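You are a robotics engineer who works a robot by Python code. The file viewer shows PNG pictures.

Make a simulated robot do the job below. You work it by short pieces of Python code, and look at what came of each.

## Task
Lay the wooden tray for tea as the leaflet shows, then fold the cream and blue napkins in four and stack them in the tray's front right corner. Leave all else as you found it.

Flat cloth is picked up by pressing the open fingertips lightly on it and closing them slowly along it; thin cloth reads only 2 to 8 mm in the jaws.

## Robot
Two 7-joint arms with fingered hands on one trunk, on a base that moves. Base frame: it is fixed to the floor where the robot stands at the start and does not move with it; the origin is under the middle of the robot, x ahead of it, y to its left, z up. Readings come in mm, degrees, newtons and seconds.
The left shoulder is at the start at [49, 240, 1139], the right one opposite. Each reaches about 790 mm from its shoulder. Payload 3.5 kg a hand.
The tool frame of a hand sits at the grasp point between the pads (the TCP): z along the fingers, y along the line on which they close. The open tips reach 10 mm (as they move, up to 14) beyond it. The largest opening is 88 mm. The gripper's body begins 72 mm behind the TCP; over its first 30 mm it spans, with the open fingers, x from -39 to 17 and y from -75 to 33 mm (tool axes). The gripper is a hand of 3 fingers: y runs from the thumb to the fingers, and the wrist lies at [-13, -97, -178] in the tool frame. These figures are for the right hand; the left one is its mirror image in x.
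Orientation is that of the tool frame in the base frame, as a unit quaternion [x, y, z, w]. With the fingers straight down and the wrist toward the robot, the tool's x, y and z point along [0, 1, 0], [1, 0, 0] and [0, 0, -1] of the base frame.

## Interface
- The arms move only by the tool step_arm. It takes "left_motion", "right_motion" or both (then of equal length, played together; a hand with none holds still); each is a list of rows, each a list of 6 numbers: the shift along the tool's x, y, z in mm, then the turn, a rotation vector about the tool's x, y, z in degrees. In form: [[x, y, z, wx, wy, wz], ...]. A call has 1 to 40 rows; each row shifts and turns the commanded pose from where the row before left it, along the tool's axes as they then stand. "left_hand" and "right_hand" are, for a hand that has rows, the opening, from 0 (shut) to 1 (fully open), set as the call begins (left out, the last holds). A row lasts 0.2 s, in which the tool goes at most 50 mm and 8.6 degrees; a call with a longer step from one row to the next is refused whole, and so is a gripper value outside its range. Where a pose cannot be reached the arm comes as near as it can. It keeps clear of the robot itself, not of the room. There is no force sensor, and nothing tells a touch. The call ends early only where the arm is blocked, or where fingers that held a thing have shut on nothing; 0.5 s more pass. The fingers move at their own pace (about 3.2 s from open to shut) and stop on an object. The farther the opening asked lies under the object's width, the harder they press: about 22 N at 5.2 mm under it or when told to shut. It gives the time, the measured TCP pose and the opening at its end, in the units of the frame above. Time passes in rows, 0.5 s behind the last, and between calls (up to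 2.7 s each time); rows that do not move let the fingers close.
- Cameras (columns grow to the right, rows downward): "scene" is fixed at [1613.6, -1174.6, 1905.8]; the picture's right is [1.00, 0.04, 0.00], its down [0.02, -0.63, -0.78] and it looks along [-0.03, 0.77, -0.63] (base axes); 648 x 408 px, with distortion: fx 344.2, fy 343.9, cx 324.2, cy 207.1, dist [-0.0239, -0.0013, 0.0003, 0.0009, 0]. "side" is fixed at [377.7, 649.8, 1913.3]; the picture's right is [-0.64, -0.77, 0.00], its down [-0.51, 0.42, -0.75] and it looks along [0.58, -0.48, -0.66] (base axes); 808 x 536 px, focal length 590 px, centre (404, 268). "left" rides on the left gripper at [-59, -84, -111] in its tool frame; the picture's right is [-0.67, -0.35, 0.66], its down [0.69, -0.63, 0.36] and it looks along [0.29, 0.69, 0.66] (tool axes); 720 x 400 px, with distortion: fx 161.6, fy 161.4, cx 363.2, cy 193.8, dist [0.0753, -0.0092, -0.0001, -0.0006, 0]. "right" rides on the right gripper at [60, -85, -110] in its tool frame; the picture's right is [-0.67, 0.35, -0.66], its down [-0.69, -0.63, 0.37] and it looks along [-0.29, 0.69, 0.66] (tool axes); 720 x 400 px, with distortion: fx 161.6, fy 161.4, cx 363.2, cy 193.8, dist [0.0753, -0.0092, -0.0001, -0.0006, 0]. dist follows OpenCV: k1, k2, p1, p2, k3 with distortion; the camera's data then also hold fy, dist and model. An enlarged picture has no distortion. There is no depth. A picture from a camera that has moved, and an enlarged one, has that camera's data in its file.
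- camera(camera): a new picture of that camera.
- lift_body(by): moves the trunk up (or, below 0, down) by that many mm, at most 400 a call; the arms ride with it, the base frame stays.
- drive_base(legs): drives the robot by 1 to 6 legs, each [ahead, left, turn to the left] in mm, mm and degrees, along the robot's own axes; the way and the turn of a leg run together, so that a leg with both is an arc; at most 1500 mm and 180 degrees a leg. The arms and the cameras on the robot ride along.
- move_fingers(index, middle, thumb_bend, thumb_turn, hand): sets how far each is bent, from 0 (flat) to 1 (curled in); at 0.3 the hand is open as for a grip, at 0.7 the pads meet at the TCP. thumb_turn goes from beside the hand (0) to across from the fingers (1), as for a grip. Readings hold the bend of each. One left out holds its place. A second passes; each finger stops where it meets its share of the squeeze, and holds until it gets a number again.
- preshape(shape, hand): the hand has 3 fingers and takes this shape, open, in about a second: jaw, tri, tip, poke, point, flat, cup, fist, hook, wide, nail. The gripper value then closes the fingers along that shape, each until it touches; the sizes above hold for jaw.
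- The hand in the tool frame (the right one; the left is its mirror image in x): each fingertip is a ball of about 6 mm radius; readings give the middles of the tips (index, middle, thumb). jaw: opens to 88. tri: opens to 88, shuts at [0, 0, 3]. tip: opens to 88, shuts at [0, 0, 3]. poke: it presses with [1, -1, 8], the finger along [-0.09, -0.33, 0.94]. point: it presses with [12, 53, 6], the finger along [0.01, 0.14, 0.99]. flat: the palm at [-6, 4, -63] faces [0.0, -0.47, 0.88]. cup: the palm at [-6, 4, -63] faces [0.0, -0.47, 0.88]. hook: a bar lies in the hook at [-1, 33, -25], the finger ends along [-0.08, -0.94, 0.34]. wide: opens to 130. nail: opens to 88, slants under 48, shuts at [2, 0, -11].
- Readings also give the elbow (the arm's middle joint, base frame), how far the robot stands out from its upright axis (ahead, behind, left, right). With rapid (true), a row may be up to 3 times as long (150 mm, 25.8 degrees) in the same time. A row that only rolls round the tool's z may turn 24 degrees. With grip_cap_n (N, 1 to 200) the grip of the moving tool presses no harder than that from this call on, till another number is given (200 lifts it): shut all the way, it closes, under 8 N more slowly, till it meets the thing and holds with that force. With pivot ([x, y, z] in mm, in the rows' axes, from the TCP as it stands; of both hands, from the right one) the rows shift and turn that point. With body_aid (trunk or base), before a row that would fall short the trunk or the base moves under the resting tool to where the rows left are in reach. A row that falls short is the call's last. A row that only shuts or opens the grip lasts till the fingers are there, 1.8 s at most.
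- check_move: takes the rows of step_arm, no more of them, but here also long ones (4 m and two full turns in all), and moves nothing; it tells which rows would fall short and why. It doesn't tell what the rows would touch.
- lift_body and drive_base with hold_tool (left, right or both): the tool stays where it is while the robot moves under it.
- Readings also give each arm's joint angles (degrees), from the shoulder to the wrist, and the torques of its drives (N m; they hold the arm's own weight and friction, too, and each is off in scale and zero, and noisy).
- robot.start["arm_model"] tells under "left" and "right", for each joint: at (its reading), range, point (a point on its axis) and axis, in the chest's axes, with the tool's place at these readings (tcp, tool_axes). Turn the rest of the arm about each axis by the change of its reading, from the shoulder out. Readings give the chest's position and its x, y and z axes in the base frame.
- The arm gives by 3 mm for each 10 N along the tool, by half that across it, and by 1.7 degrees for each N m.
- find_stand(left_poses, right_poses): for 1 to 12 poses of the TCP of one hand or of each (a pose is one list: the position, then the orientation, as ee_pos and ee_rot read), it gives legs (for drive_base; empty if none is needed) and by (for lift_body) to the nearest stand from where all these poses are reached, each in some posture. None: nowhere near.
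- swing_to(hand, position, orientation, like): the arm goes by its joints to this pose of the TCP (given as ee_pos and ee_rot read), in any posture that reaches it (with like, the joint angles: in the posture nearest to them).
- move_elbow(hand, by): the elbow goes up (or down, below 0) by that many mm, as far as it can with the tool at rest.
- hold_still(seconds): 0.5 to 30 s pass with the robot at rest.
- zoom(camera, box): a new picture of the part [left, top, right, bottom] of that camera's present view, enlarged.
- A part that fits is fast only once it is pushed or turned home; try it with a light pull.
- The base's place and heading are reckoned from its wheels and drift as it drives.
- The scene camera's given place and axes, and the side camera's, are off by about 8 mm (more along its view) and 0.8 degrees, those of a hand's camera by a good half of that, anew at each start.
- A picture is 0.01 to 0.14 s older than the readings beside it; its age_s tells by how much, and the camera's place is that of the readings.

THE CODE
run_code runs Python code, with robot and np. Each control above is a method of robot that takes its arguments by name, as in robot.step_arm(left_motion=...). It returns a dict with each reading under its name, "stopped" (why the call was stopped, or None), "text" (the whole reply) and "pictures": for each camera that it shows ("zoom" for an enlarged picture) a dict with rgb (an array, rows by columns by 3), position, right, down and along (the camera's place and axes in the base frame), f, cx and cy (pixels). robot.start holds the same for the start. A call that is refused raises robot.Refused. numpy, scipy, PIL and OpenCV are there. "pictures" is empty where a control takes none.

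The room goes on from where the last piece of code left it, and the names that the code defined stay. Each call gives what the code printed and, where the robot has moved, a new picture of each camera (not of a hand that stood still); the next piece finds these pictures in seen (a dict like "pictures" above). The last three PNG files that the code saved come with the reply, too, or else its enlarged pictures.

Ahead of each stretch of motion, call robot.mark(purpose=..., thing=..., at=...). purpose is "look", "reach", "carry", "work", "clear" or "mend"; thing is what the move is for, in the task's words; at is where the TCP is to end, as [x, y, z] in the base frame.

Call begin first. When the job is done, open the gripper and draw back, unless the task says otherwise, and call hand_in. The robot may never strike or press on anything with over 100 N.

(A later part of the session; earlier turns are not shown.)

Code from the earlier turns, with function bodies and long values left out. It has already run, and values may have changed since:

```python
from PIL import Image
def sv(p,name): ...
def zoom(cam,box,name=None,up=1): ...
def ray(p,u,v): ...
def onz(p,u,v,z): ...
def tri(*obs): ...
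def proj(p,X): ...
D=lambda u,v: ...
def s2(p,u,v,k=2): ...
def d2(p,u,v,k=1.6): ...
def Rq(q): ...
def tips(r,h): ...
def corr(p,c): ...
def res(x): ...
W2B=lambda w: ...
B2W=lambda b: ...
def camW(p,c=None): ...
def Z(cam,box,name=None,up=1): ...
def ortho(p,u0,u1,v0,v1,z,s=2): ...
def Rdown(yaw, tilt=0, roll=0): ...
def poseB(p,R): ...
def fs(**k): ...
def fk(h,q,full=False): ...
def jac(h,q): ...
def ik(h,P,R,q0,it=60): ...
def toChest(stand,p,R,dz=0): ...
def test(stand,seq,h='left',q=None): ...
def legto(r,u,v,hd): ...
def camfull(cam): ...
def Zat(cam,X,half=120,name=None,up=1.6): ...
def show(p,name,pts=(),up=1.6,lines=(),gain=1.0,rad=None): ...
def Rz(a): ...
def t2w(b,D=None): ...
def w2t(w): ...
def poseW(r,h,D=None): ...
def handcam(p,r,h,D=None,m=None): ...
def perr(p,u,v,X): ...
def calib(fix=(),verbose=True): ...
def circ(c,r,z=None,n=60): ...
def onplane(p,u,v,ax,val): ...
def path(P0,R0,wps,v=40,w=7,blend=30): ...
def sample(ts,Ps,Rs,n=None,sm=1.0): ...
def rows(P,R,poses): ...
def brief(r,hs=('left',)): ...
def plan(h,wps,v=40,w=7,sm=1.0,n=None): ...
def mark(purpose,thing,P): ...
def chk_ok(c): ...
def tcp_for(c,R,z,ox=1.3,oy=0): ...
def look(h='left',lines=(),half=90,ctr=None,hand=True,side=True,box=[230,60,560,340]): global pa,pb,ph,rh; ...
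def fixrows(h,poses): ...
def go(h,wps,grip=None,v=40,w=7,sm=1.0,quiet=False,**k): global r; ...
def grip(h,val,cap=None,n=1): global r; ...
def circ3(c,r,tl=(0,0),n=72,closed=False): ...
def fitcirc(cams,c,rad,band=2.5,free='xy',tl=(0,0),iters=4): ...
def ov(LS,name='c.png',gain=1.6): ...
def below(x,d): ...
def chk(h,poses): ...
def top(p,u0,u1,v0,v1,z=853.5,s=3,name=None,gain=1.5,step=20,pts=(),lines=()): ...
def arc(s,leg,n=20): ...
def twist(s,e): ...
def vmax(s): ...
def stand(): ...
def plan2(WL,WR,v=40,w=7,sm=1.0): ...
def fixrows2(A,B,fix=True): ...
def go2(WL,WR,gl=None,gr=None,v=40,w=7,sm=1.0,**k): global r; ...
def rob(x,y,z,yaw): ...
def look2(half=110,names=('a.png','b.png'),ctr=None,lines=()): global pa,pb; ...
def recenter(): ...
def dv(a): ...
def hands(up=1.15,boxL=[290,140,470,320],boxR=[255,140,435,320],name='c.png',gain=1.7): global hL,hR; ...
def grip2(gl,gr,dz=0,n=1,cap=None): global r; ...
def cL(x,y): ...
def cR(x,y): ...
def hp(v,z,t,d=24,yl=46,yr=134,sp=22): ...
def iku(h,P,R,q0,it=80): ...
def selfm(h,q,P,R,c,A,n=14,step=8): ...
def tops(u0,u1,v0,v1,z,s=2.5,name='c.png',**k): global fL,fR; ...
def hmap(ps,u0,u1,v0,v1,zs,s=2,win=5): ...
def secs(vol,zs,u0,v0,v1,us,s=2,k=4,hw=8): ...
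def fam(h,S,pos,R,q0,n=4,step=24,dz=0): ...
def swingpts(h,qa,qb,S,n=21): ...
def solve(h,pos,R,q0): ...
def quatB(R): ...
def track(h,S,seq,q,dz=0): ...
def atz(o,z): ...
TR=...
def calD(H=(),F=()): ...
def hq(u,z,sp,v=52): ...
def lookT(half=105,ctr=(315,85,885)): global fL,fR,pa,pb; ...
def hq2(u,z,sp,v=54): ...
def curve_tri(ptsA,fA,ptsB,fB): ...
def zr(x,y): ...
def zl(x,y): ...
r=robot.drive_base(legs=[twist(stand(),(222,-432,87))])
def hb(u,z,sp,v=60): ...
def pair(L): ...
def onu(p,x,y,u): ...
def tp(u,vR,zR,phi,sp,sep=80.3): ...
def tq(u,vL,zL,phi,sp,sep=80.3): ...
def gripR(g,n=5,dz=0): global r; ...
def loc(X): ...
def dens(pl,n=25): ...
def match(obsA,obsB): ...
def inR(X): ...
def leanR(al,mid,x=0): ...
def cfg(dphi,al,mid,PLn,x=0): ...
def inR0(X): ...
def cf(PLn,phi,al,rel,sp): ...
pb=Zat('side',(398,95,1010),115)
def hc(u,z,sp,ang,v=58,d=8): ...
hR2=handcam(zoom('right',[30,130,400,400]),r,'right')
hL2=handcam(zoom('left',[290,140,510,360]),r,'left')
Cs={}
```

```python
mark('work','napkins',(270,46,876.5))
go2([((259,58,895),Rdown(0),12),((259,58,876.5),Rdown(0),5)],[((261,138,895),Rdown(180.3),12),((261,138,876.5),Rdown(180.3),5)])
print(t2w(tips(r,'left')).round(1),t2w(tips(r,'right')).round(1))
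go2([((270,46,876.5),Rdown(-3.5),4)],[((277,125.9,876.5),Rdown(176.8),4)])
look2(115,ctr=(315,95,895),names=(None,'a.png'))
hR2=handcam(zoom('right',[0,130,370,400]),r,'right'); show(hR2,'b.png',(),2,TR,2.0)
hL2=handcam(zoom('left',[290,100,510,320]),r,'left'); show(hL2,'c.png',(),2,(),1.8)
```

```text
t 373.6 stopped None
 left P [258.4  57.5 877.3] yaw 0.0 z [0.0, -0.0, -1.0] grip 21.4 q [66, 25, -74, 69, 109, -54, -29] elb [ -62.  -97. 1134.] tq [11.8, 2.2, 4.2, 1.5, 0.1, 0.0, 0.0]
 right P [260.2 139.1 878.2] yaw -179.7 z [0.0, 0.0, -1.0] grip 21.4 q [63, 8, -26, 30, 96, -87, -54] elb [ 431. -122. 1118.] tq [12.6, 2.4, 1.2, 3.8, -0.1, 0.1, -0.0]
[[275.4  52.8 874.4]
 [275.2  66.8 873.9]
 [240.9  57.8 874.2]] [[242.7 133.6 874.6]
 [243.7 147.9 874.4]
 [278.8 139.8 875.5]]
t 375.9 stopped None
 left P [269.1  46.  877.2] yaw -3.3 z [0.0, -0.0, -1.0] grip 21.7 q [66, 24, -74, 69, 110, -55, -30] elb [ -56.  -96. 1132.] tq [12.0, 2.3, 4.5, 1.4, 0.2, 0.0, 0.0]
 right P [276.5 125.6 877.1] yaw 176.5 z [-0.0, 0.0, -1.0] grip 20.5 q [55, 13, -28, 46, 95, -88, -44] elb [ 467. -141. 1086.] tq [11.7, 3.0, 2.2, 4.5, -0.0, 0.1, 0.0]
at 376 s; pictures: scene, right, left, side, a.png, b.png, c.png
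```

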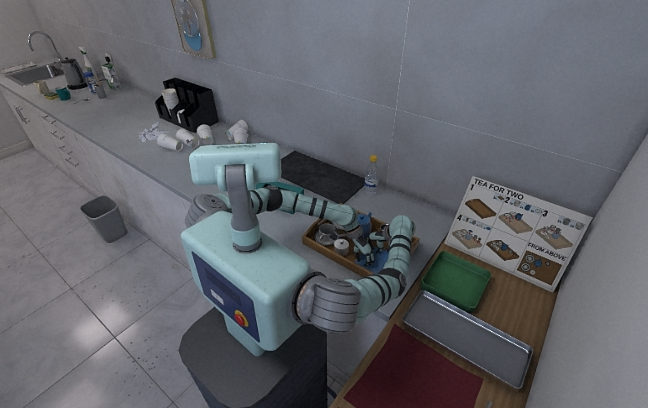

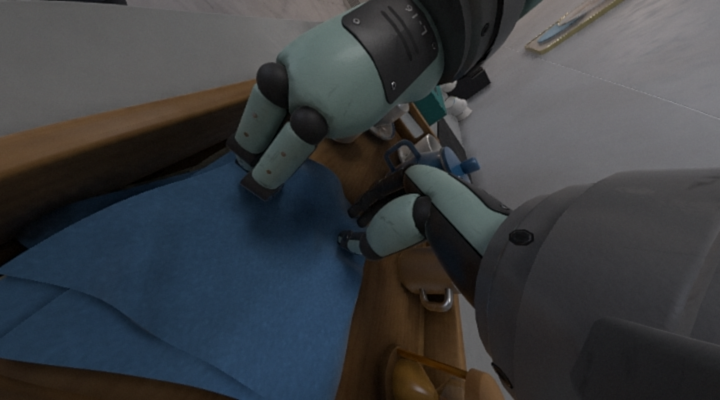

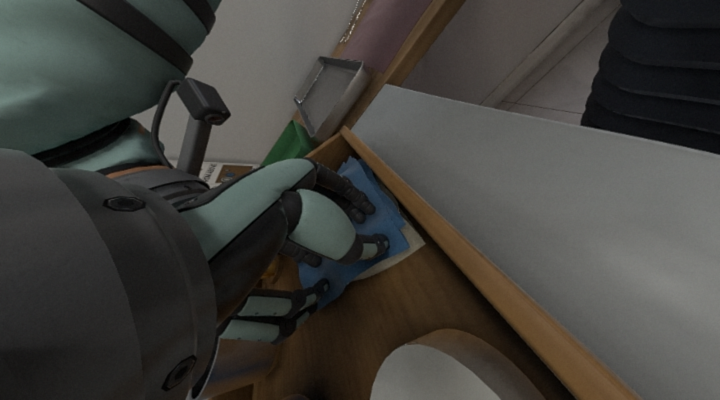

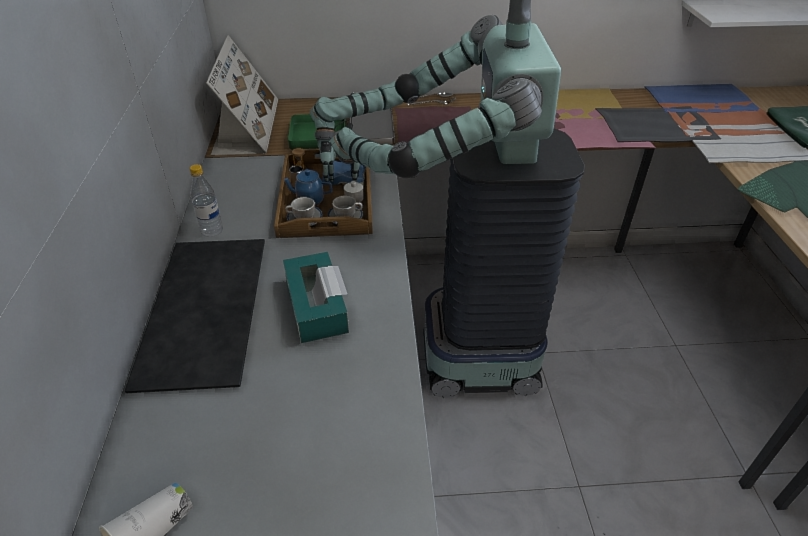

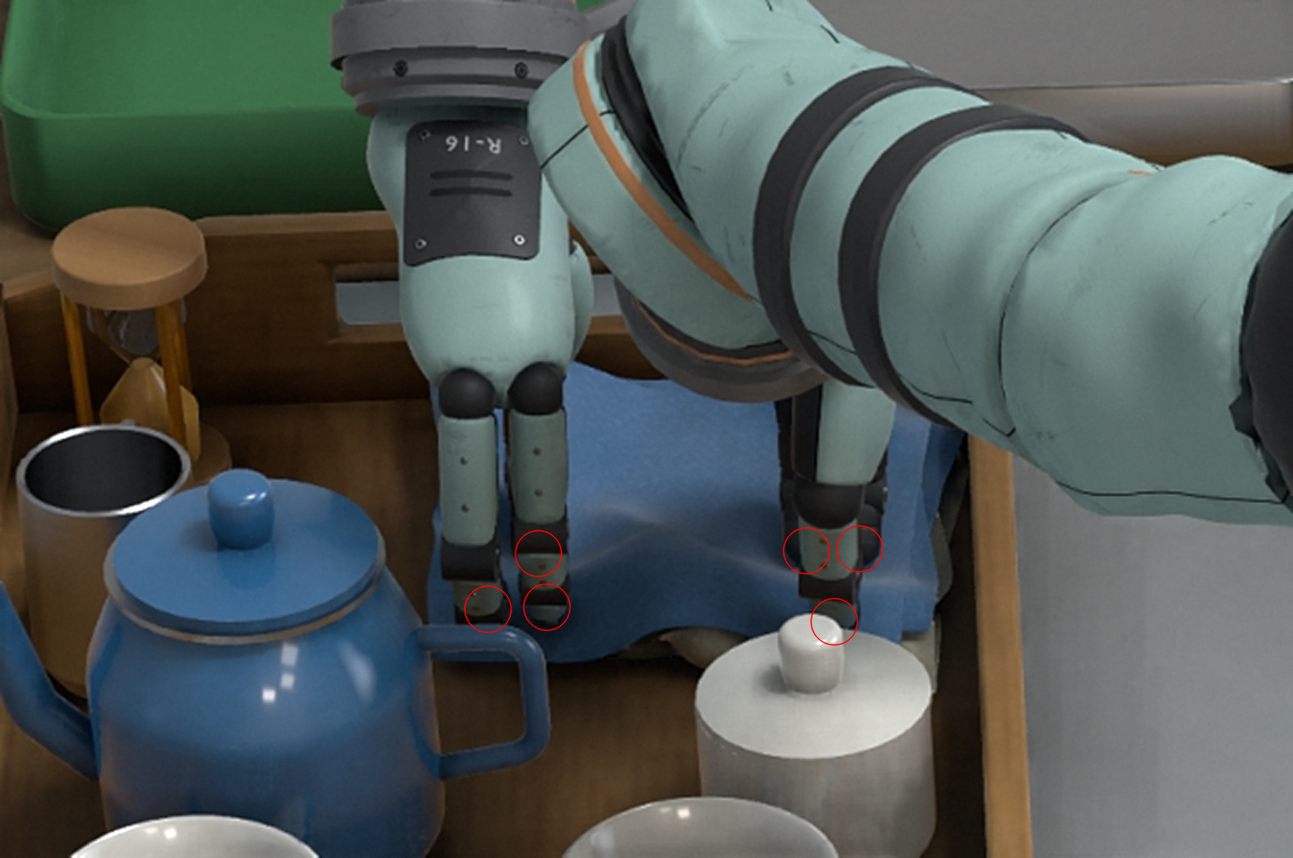

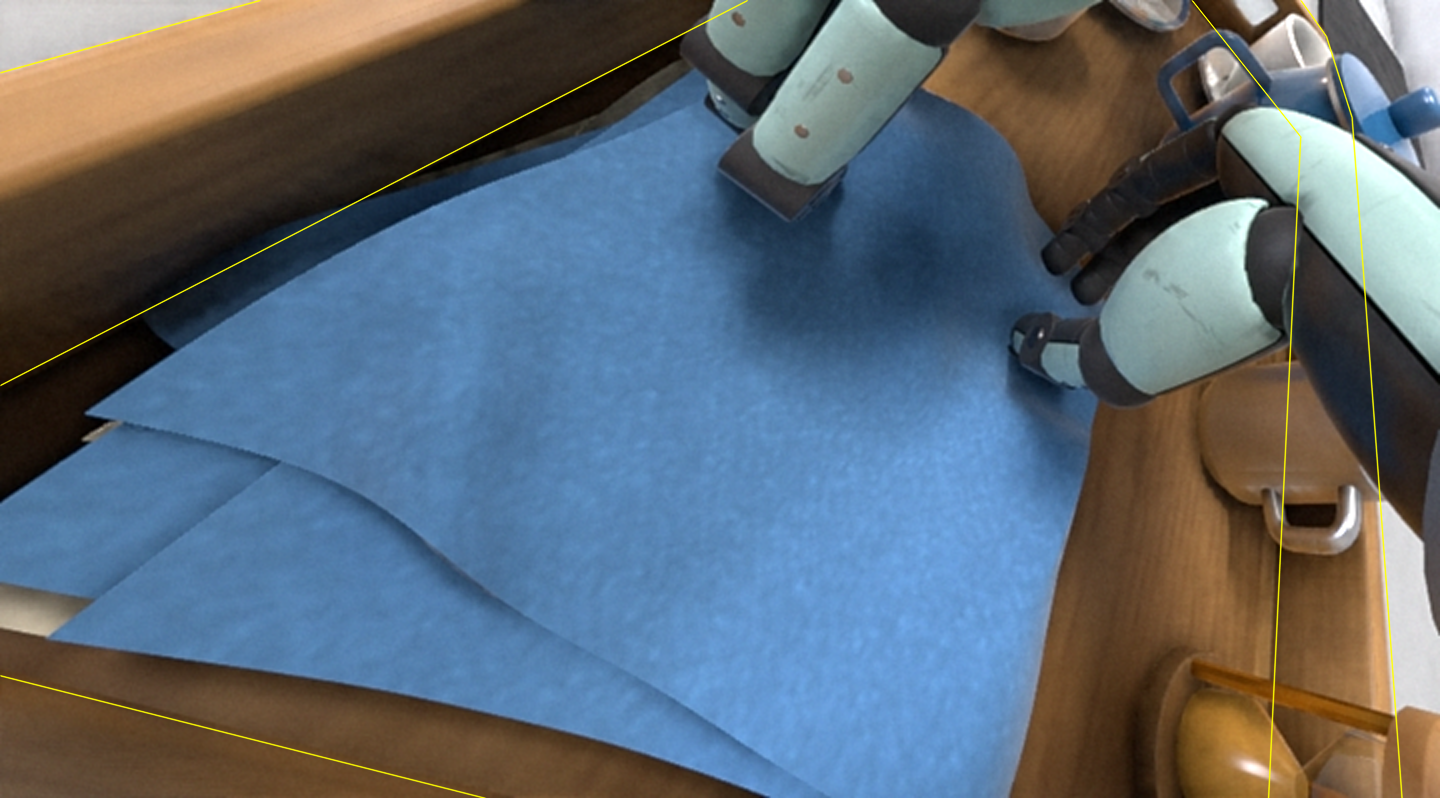

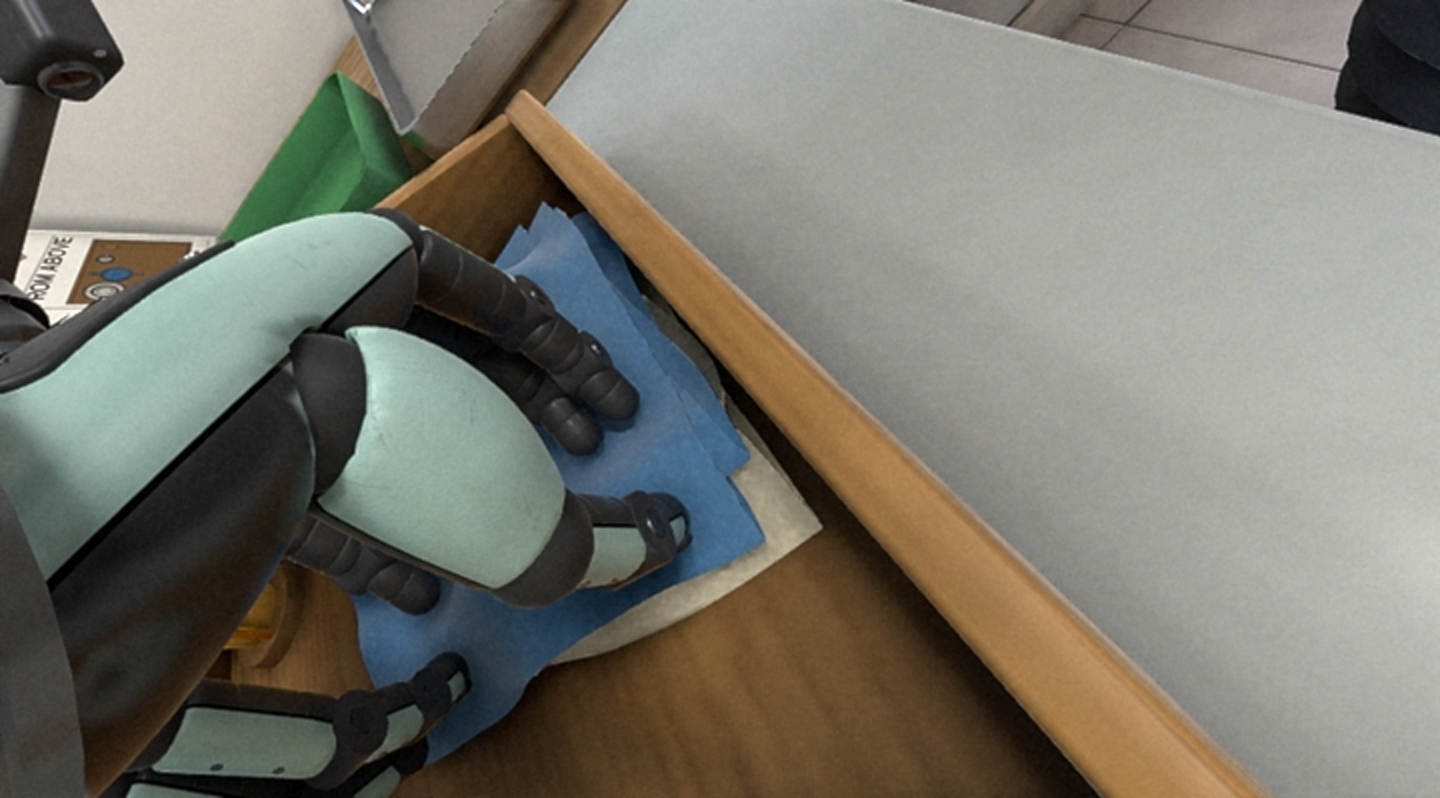

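```python
mark('clear','napkins',(275,40,1000))
go2([((270,46,905),Rdown(-3.5),12),((275,40,1000),Rdown(0),30)],[((277,125.9,905),Rdown(176.8),12),((290,128,1000),Rdown(180),30)])
look2(115,ctr=(315,95,885),names=(None,'a.png'))
hR2=handcam(zoom('right',[80,170,380,380]),r,'right'); show(hR2,'b.png',(),2,TR,2.0)
hL2=handcam(zoom('left',[320,170,500,350]),r,'left'); show(hL2,'c.png',(),2,(),1.8)
```

```text
t 378.8 stopped None
 left P [274.2  40.  999.7] yaw -0.4 z [-0.01, -0.0, -1.0] grip 21.7 q [78, 32, -74, 85, 113, -60, -10] elb [ -79.  -75. 1211.] tq [12.1, 2.6, 5.2, 0.9, 0.1, 0.1, -0.0]
 right P [ 288.7  127.5 1001.5] yaw -179.9 z [-0.0, 0.0, -1.0] grip 22.0 q [62, 20, -26, 60, 108, -105, -26] elb [ 497. -122. 1125.] tq [13.3, 3.5, 3.5, 4.6, 0.5, 0.2, 0.0]
at 379 s; pictures: scene, right, left, side, a.png, b.png, c.png
```

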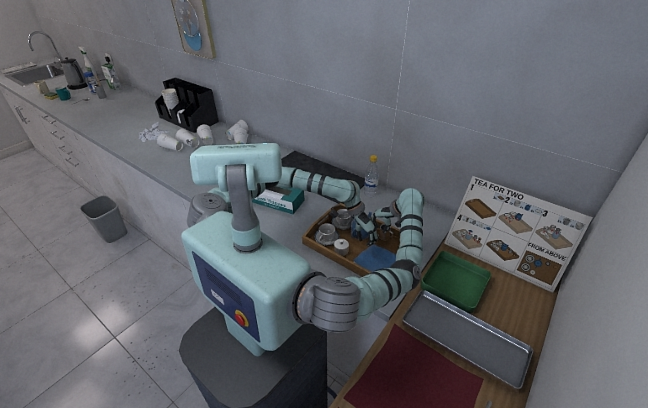

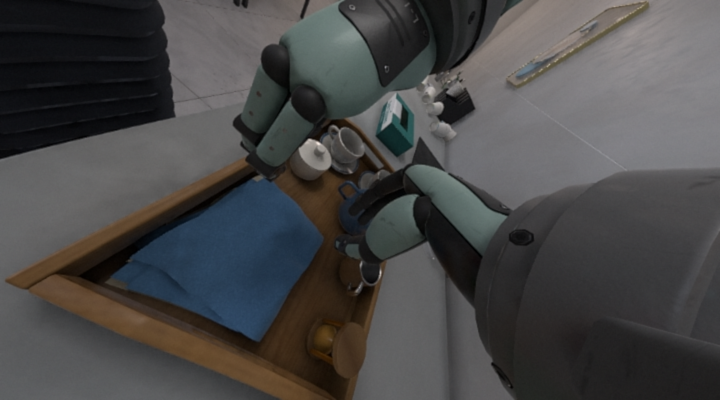

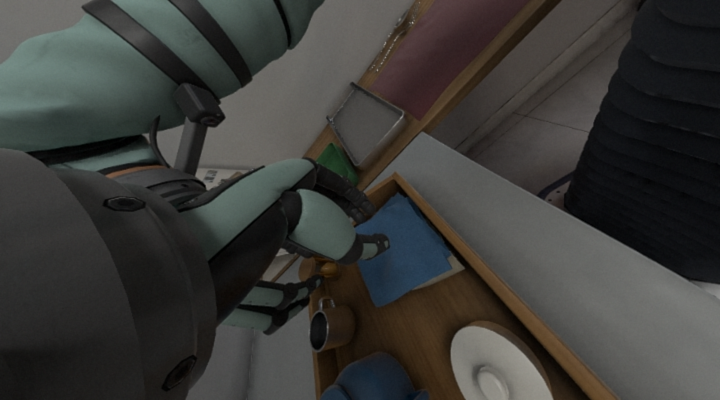

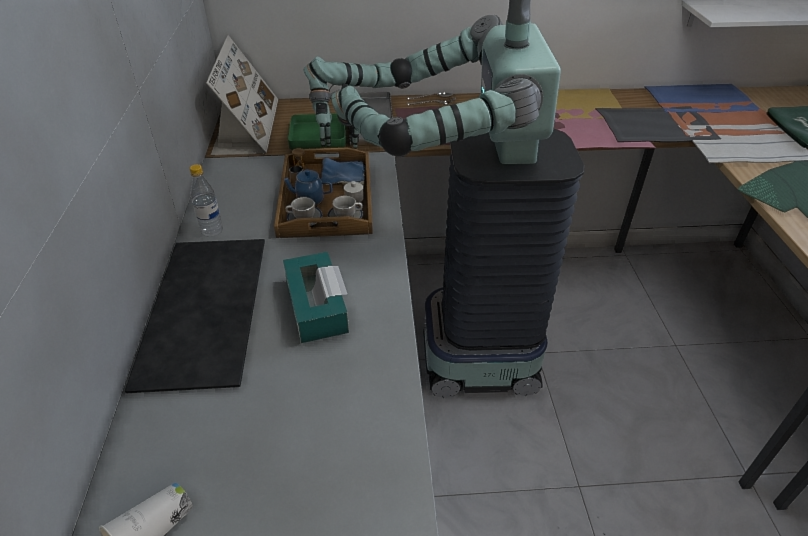

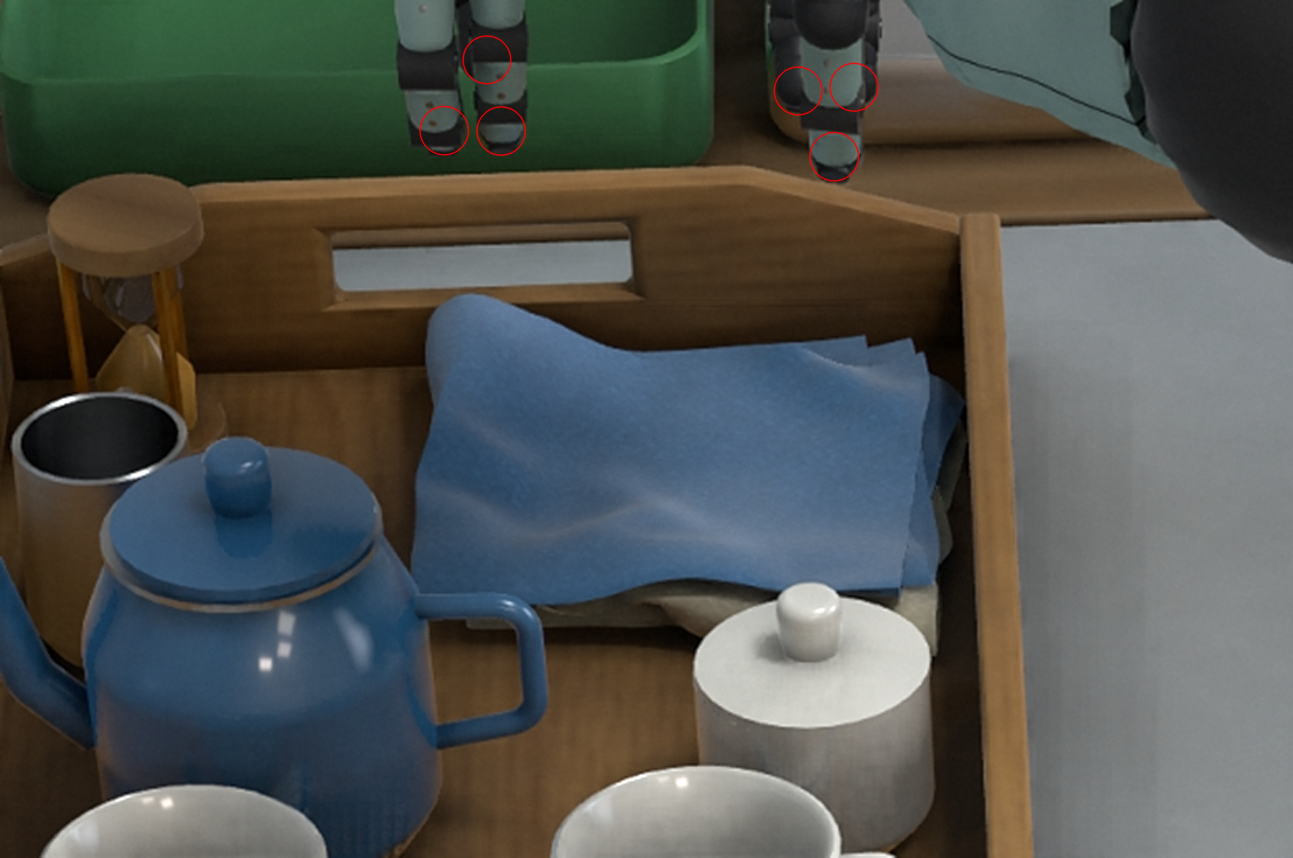

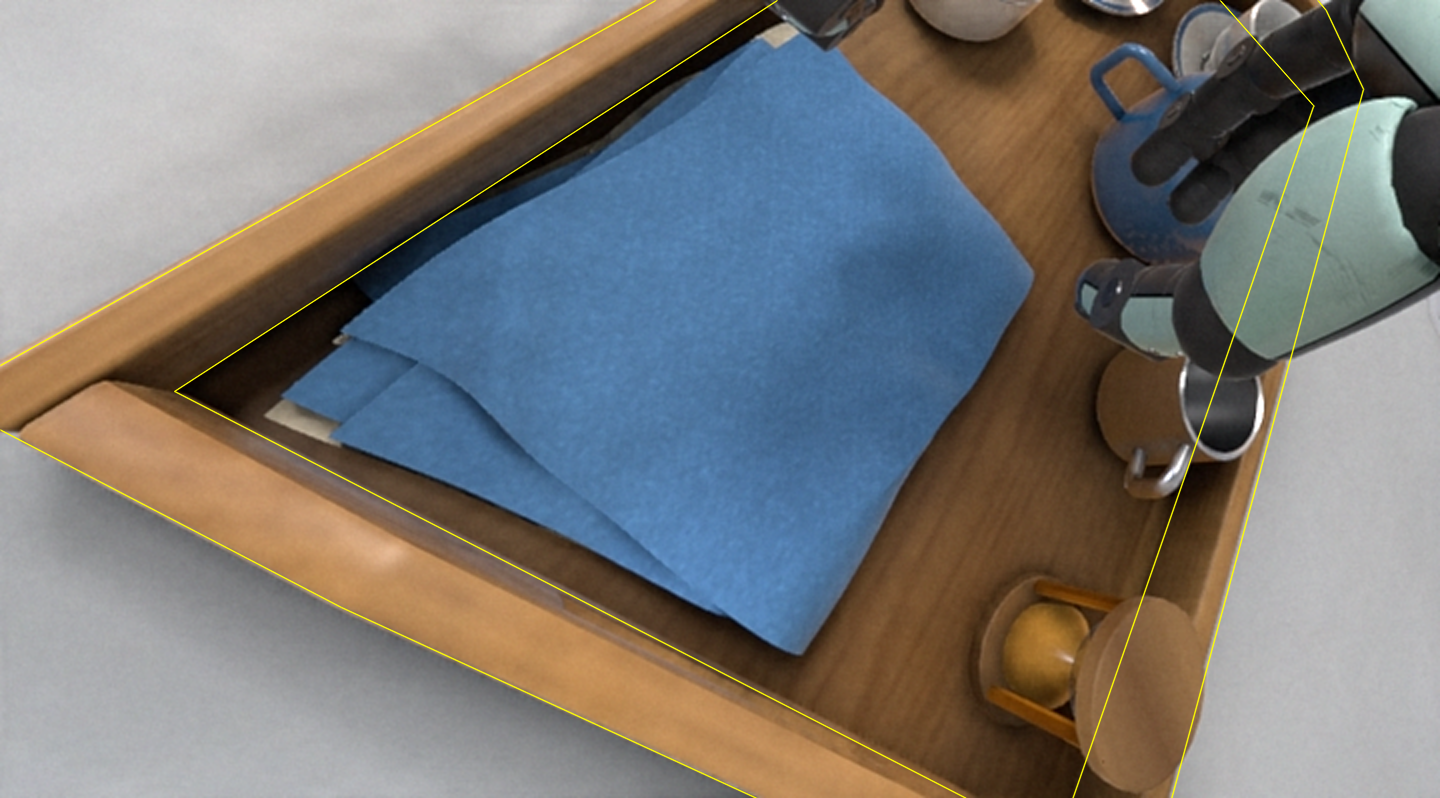

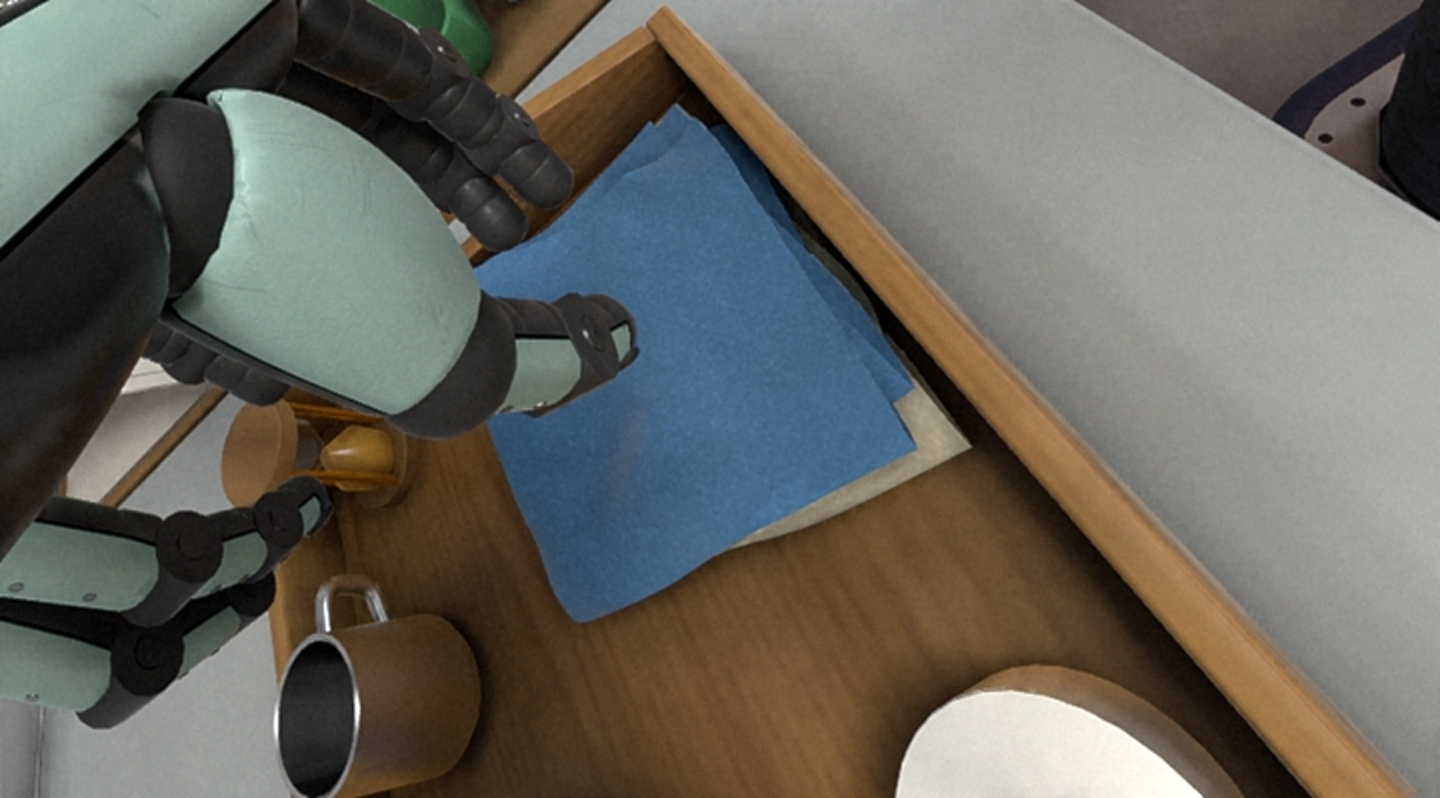

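```python
Cs={}
for n,o in dict(L2=(s2(hL2,676,103),s2(hR2,282,397)),L3=(s2(hL2,650,122),s2(hR2,330,438)),L4=(s2(hL2,696,119),s2(hR2,341,332))).items(): Cs[n]=tri(*o)[0]; print(n,tri(*o))
print('L1',onz(*s2(hR2,355,285),865).round())
mark('clear','napkins',(170,-100,1060))
go2([((170,-100,1060),Rdown(10),35)],[((330,-70,1060),Rdown(170),35)],gl=88/130,gr=1.0)
pa=Zat('scene',(200,135,890),215); show(pa,'a.png',(),2,(),1.7)
pb=Zat('side',(200,135,890),190); show(pb,'b.png',(),1.6,(),1.7)
pc=zoom('scene',[440,170,600,295]); show(pc,'c.png',(),2,(),1.3)
```

```text
L2 (array([381.1,  24.5, 868.5]), [0.1, 0.1])
L3 (array([383.1,  37.4, 868.7]), [0.3, 0.3])
L4 (array([367.4,  21.5, 871. ]), [0.7, 0.7])
L1 [359.  13. 865.]
t 381.0 stopped None
 left P [ 170.1  -99.5 1060.3] yaw 10.3 z [0.01, 0.01, -1.0] grip 87.1 q [79, 63, -75, 135, 92, -55, 30] elb [-213. -132. 1274.] tq [8.7, 2.8, 4.3, 0.3, 0.0, 0.1, 0.0]
 right P [ 329.6  -70.9 1060.8] yaw 170.0 z [0.01, -0.0, -1.0] grip 83.1 q [41, 45, -26, 126, 114, -104, 19] elb [ 637. -213. 1100.] tq [9.1, 3.4, 4.4, 1.7, 0.2, 0.3, 0.0]
at 381 s; pictures: scene, right, left, side, a.png, b.png, c.png
```

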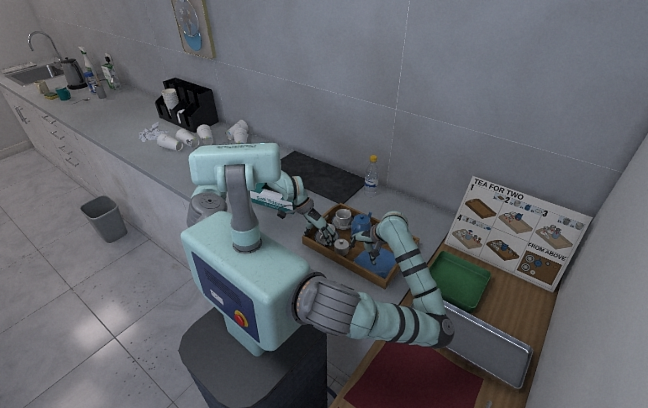

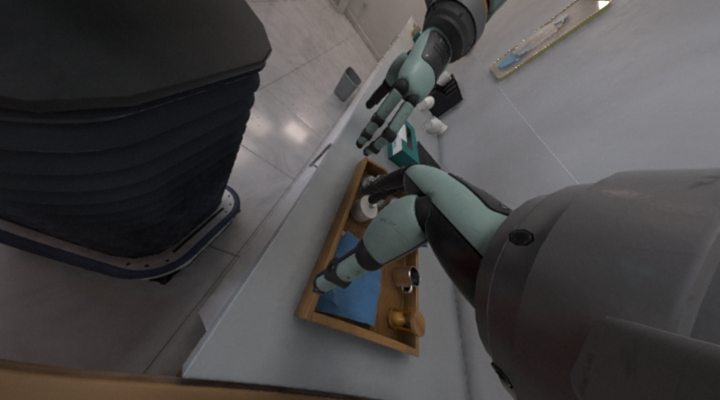

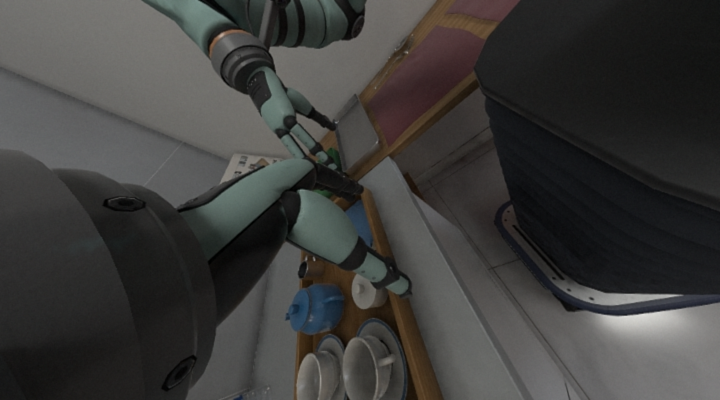

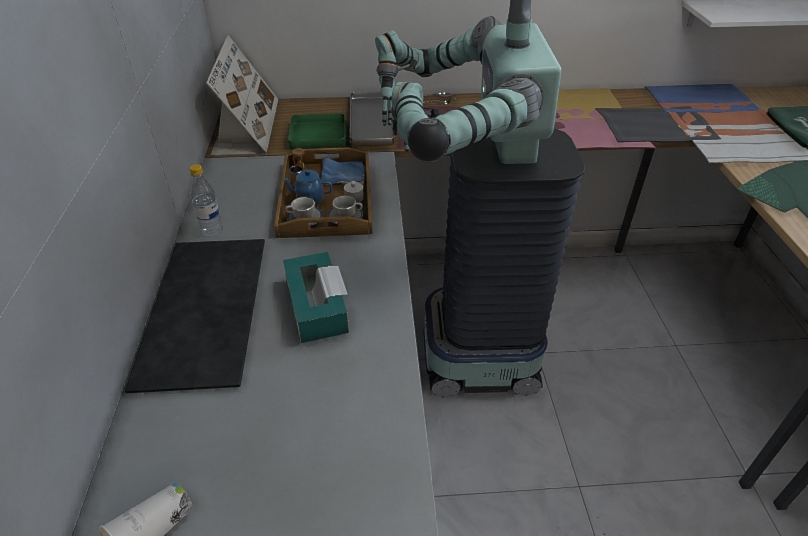

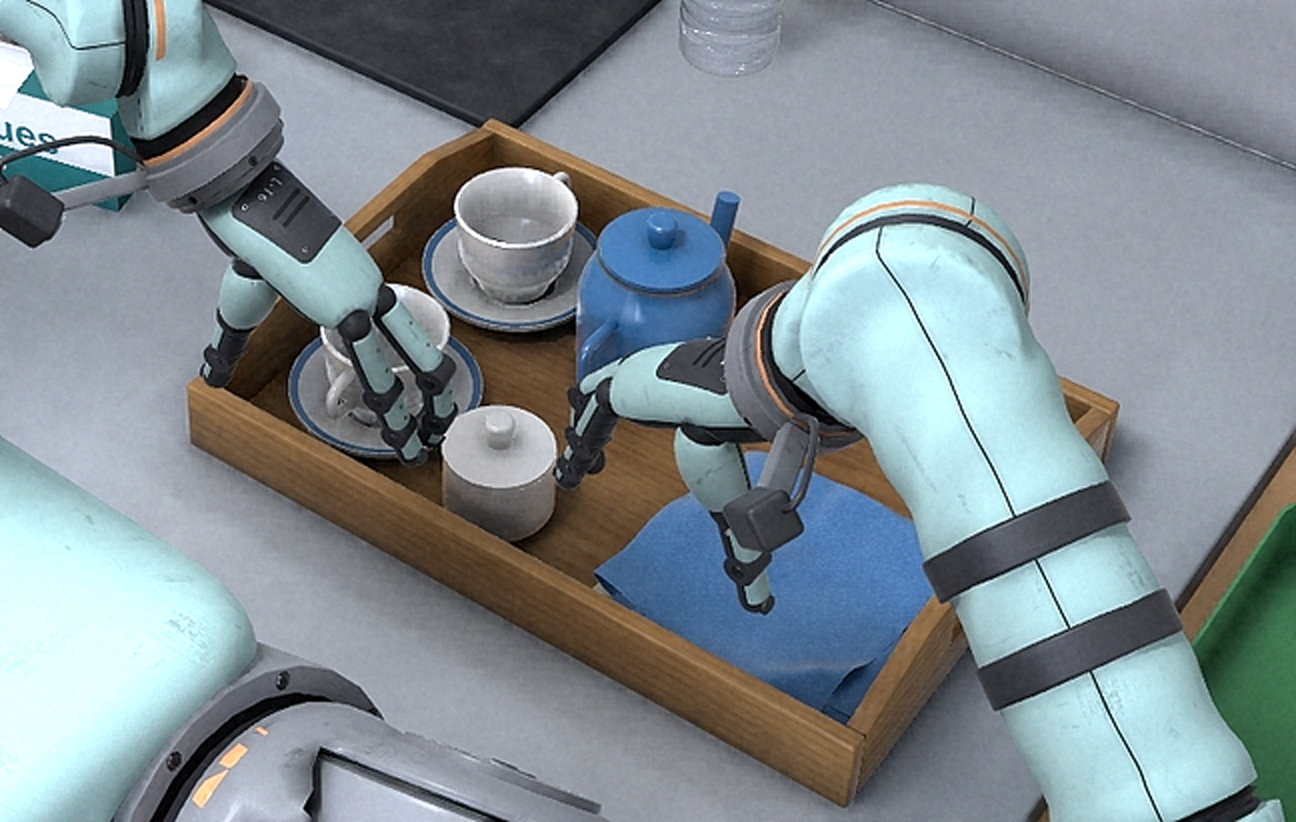

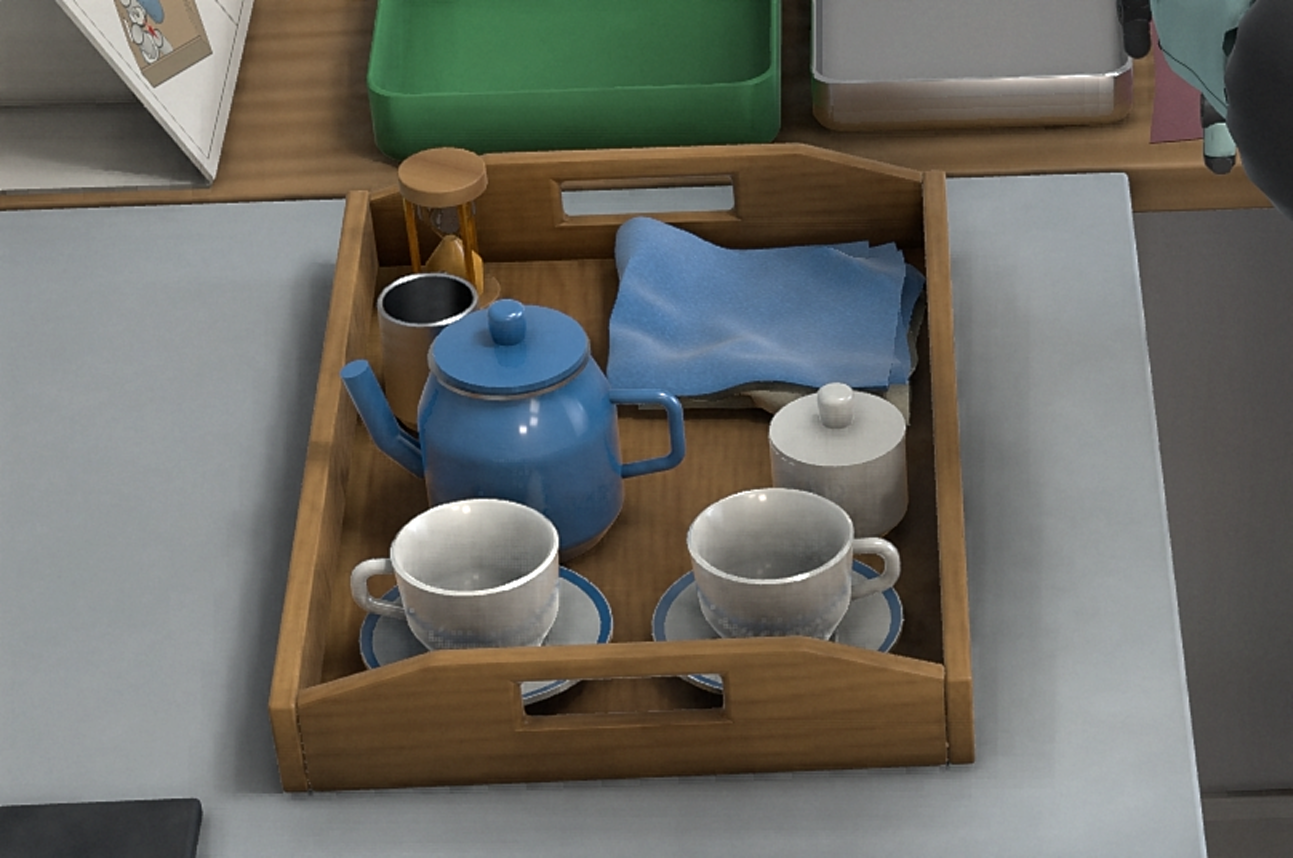

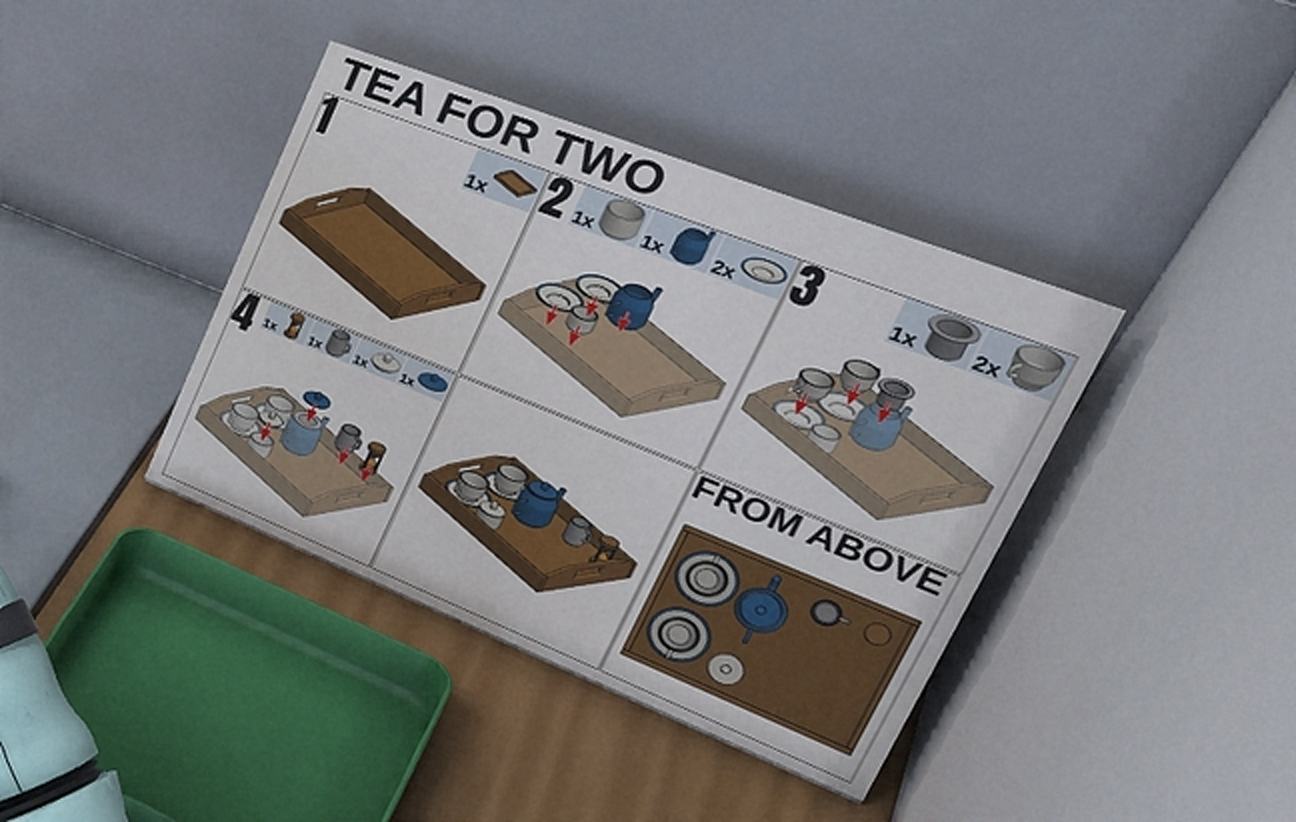

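```python
for c,n in (('scene','a.png'),('side','b.png')):
    A=robot.start['pictures'][c]['rgb']; B=seen[c]['rgb']
    im=np.hstack([A,B]); Image.fromarray(np.clip(im.astype(float)*1.3,0,255).astype(np.uint8)).save(n)
```

```text
at 381 s; pictures: a.png, b.png
```

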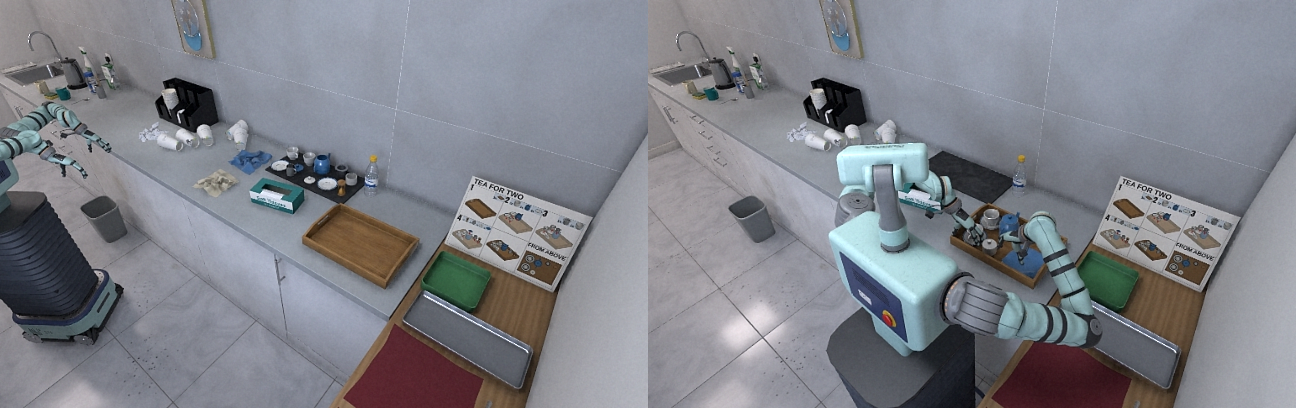

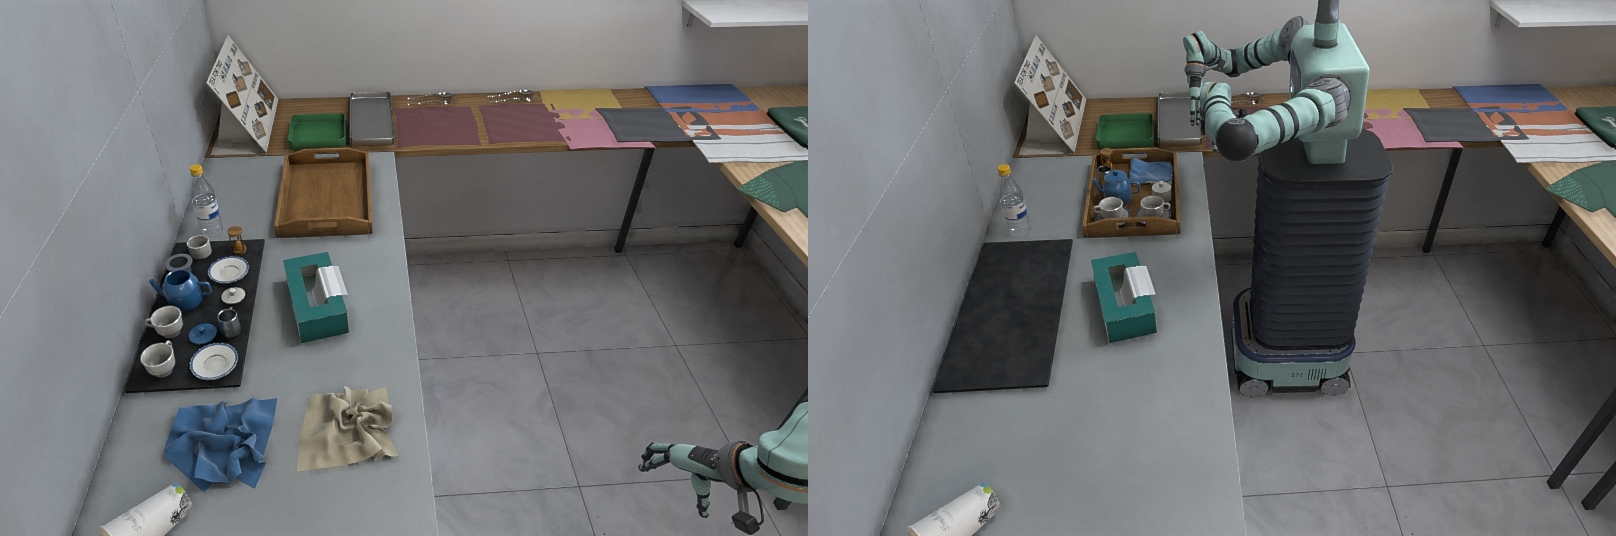

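Request:
hand_in()

```text
Handed in.
```

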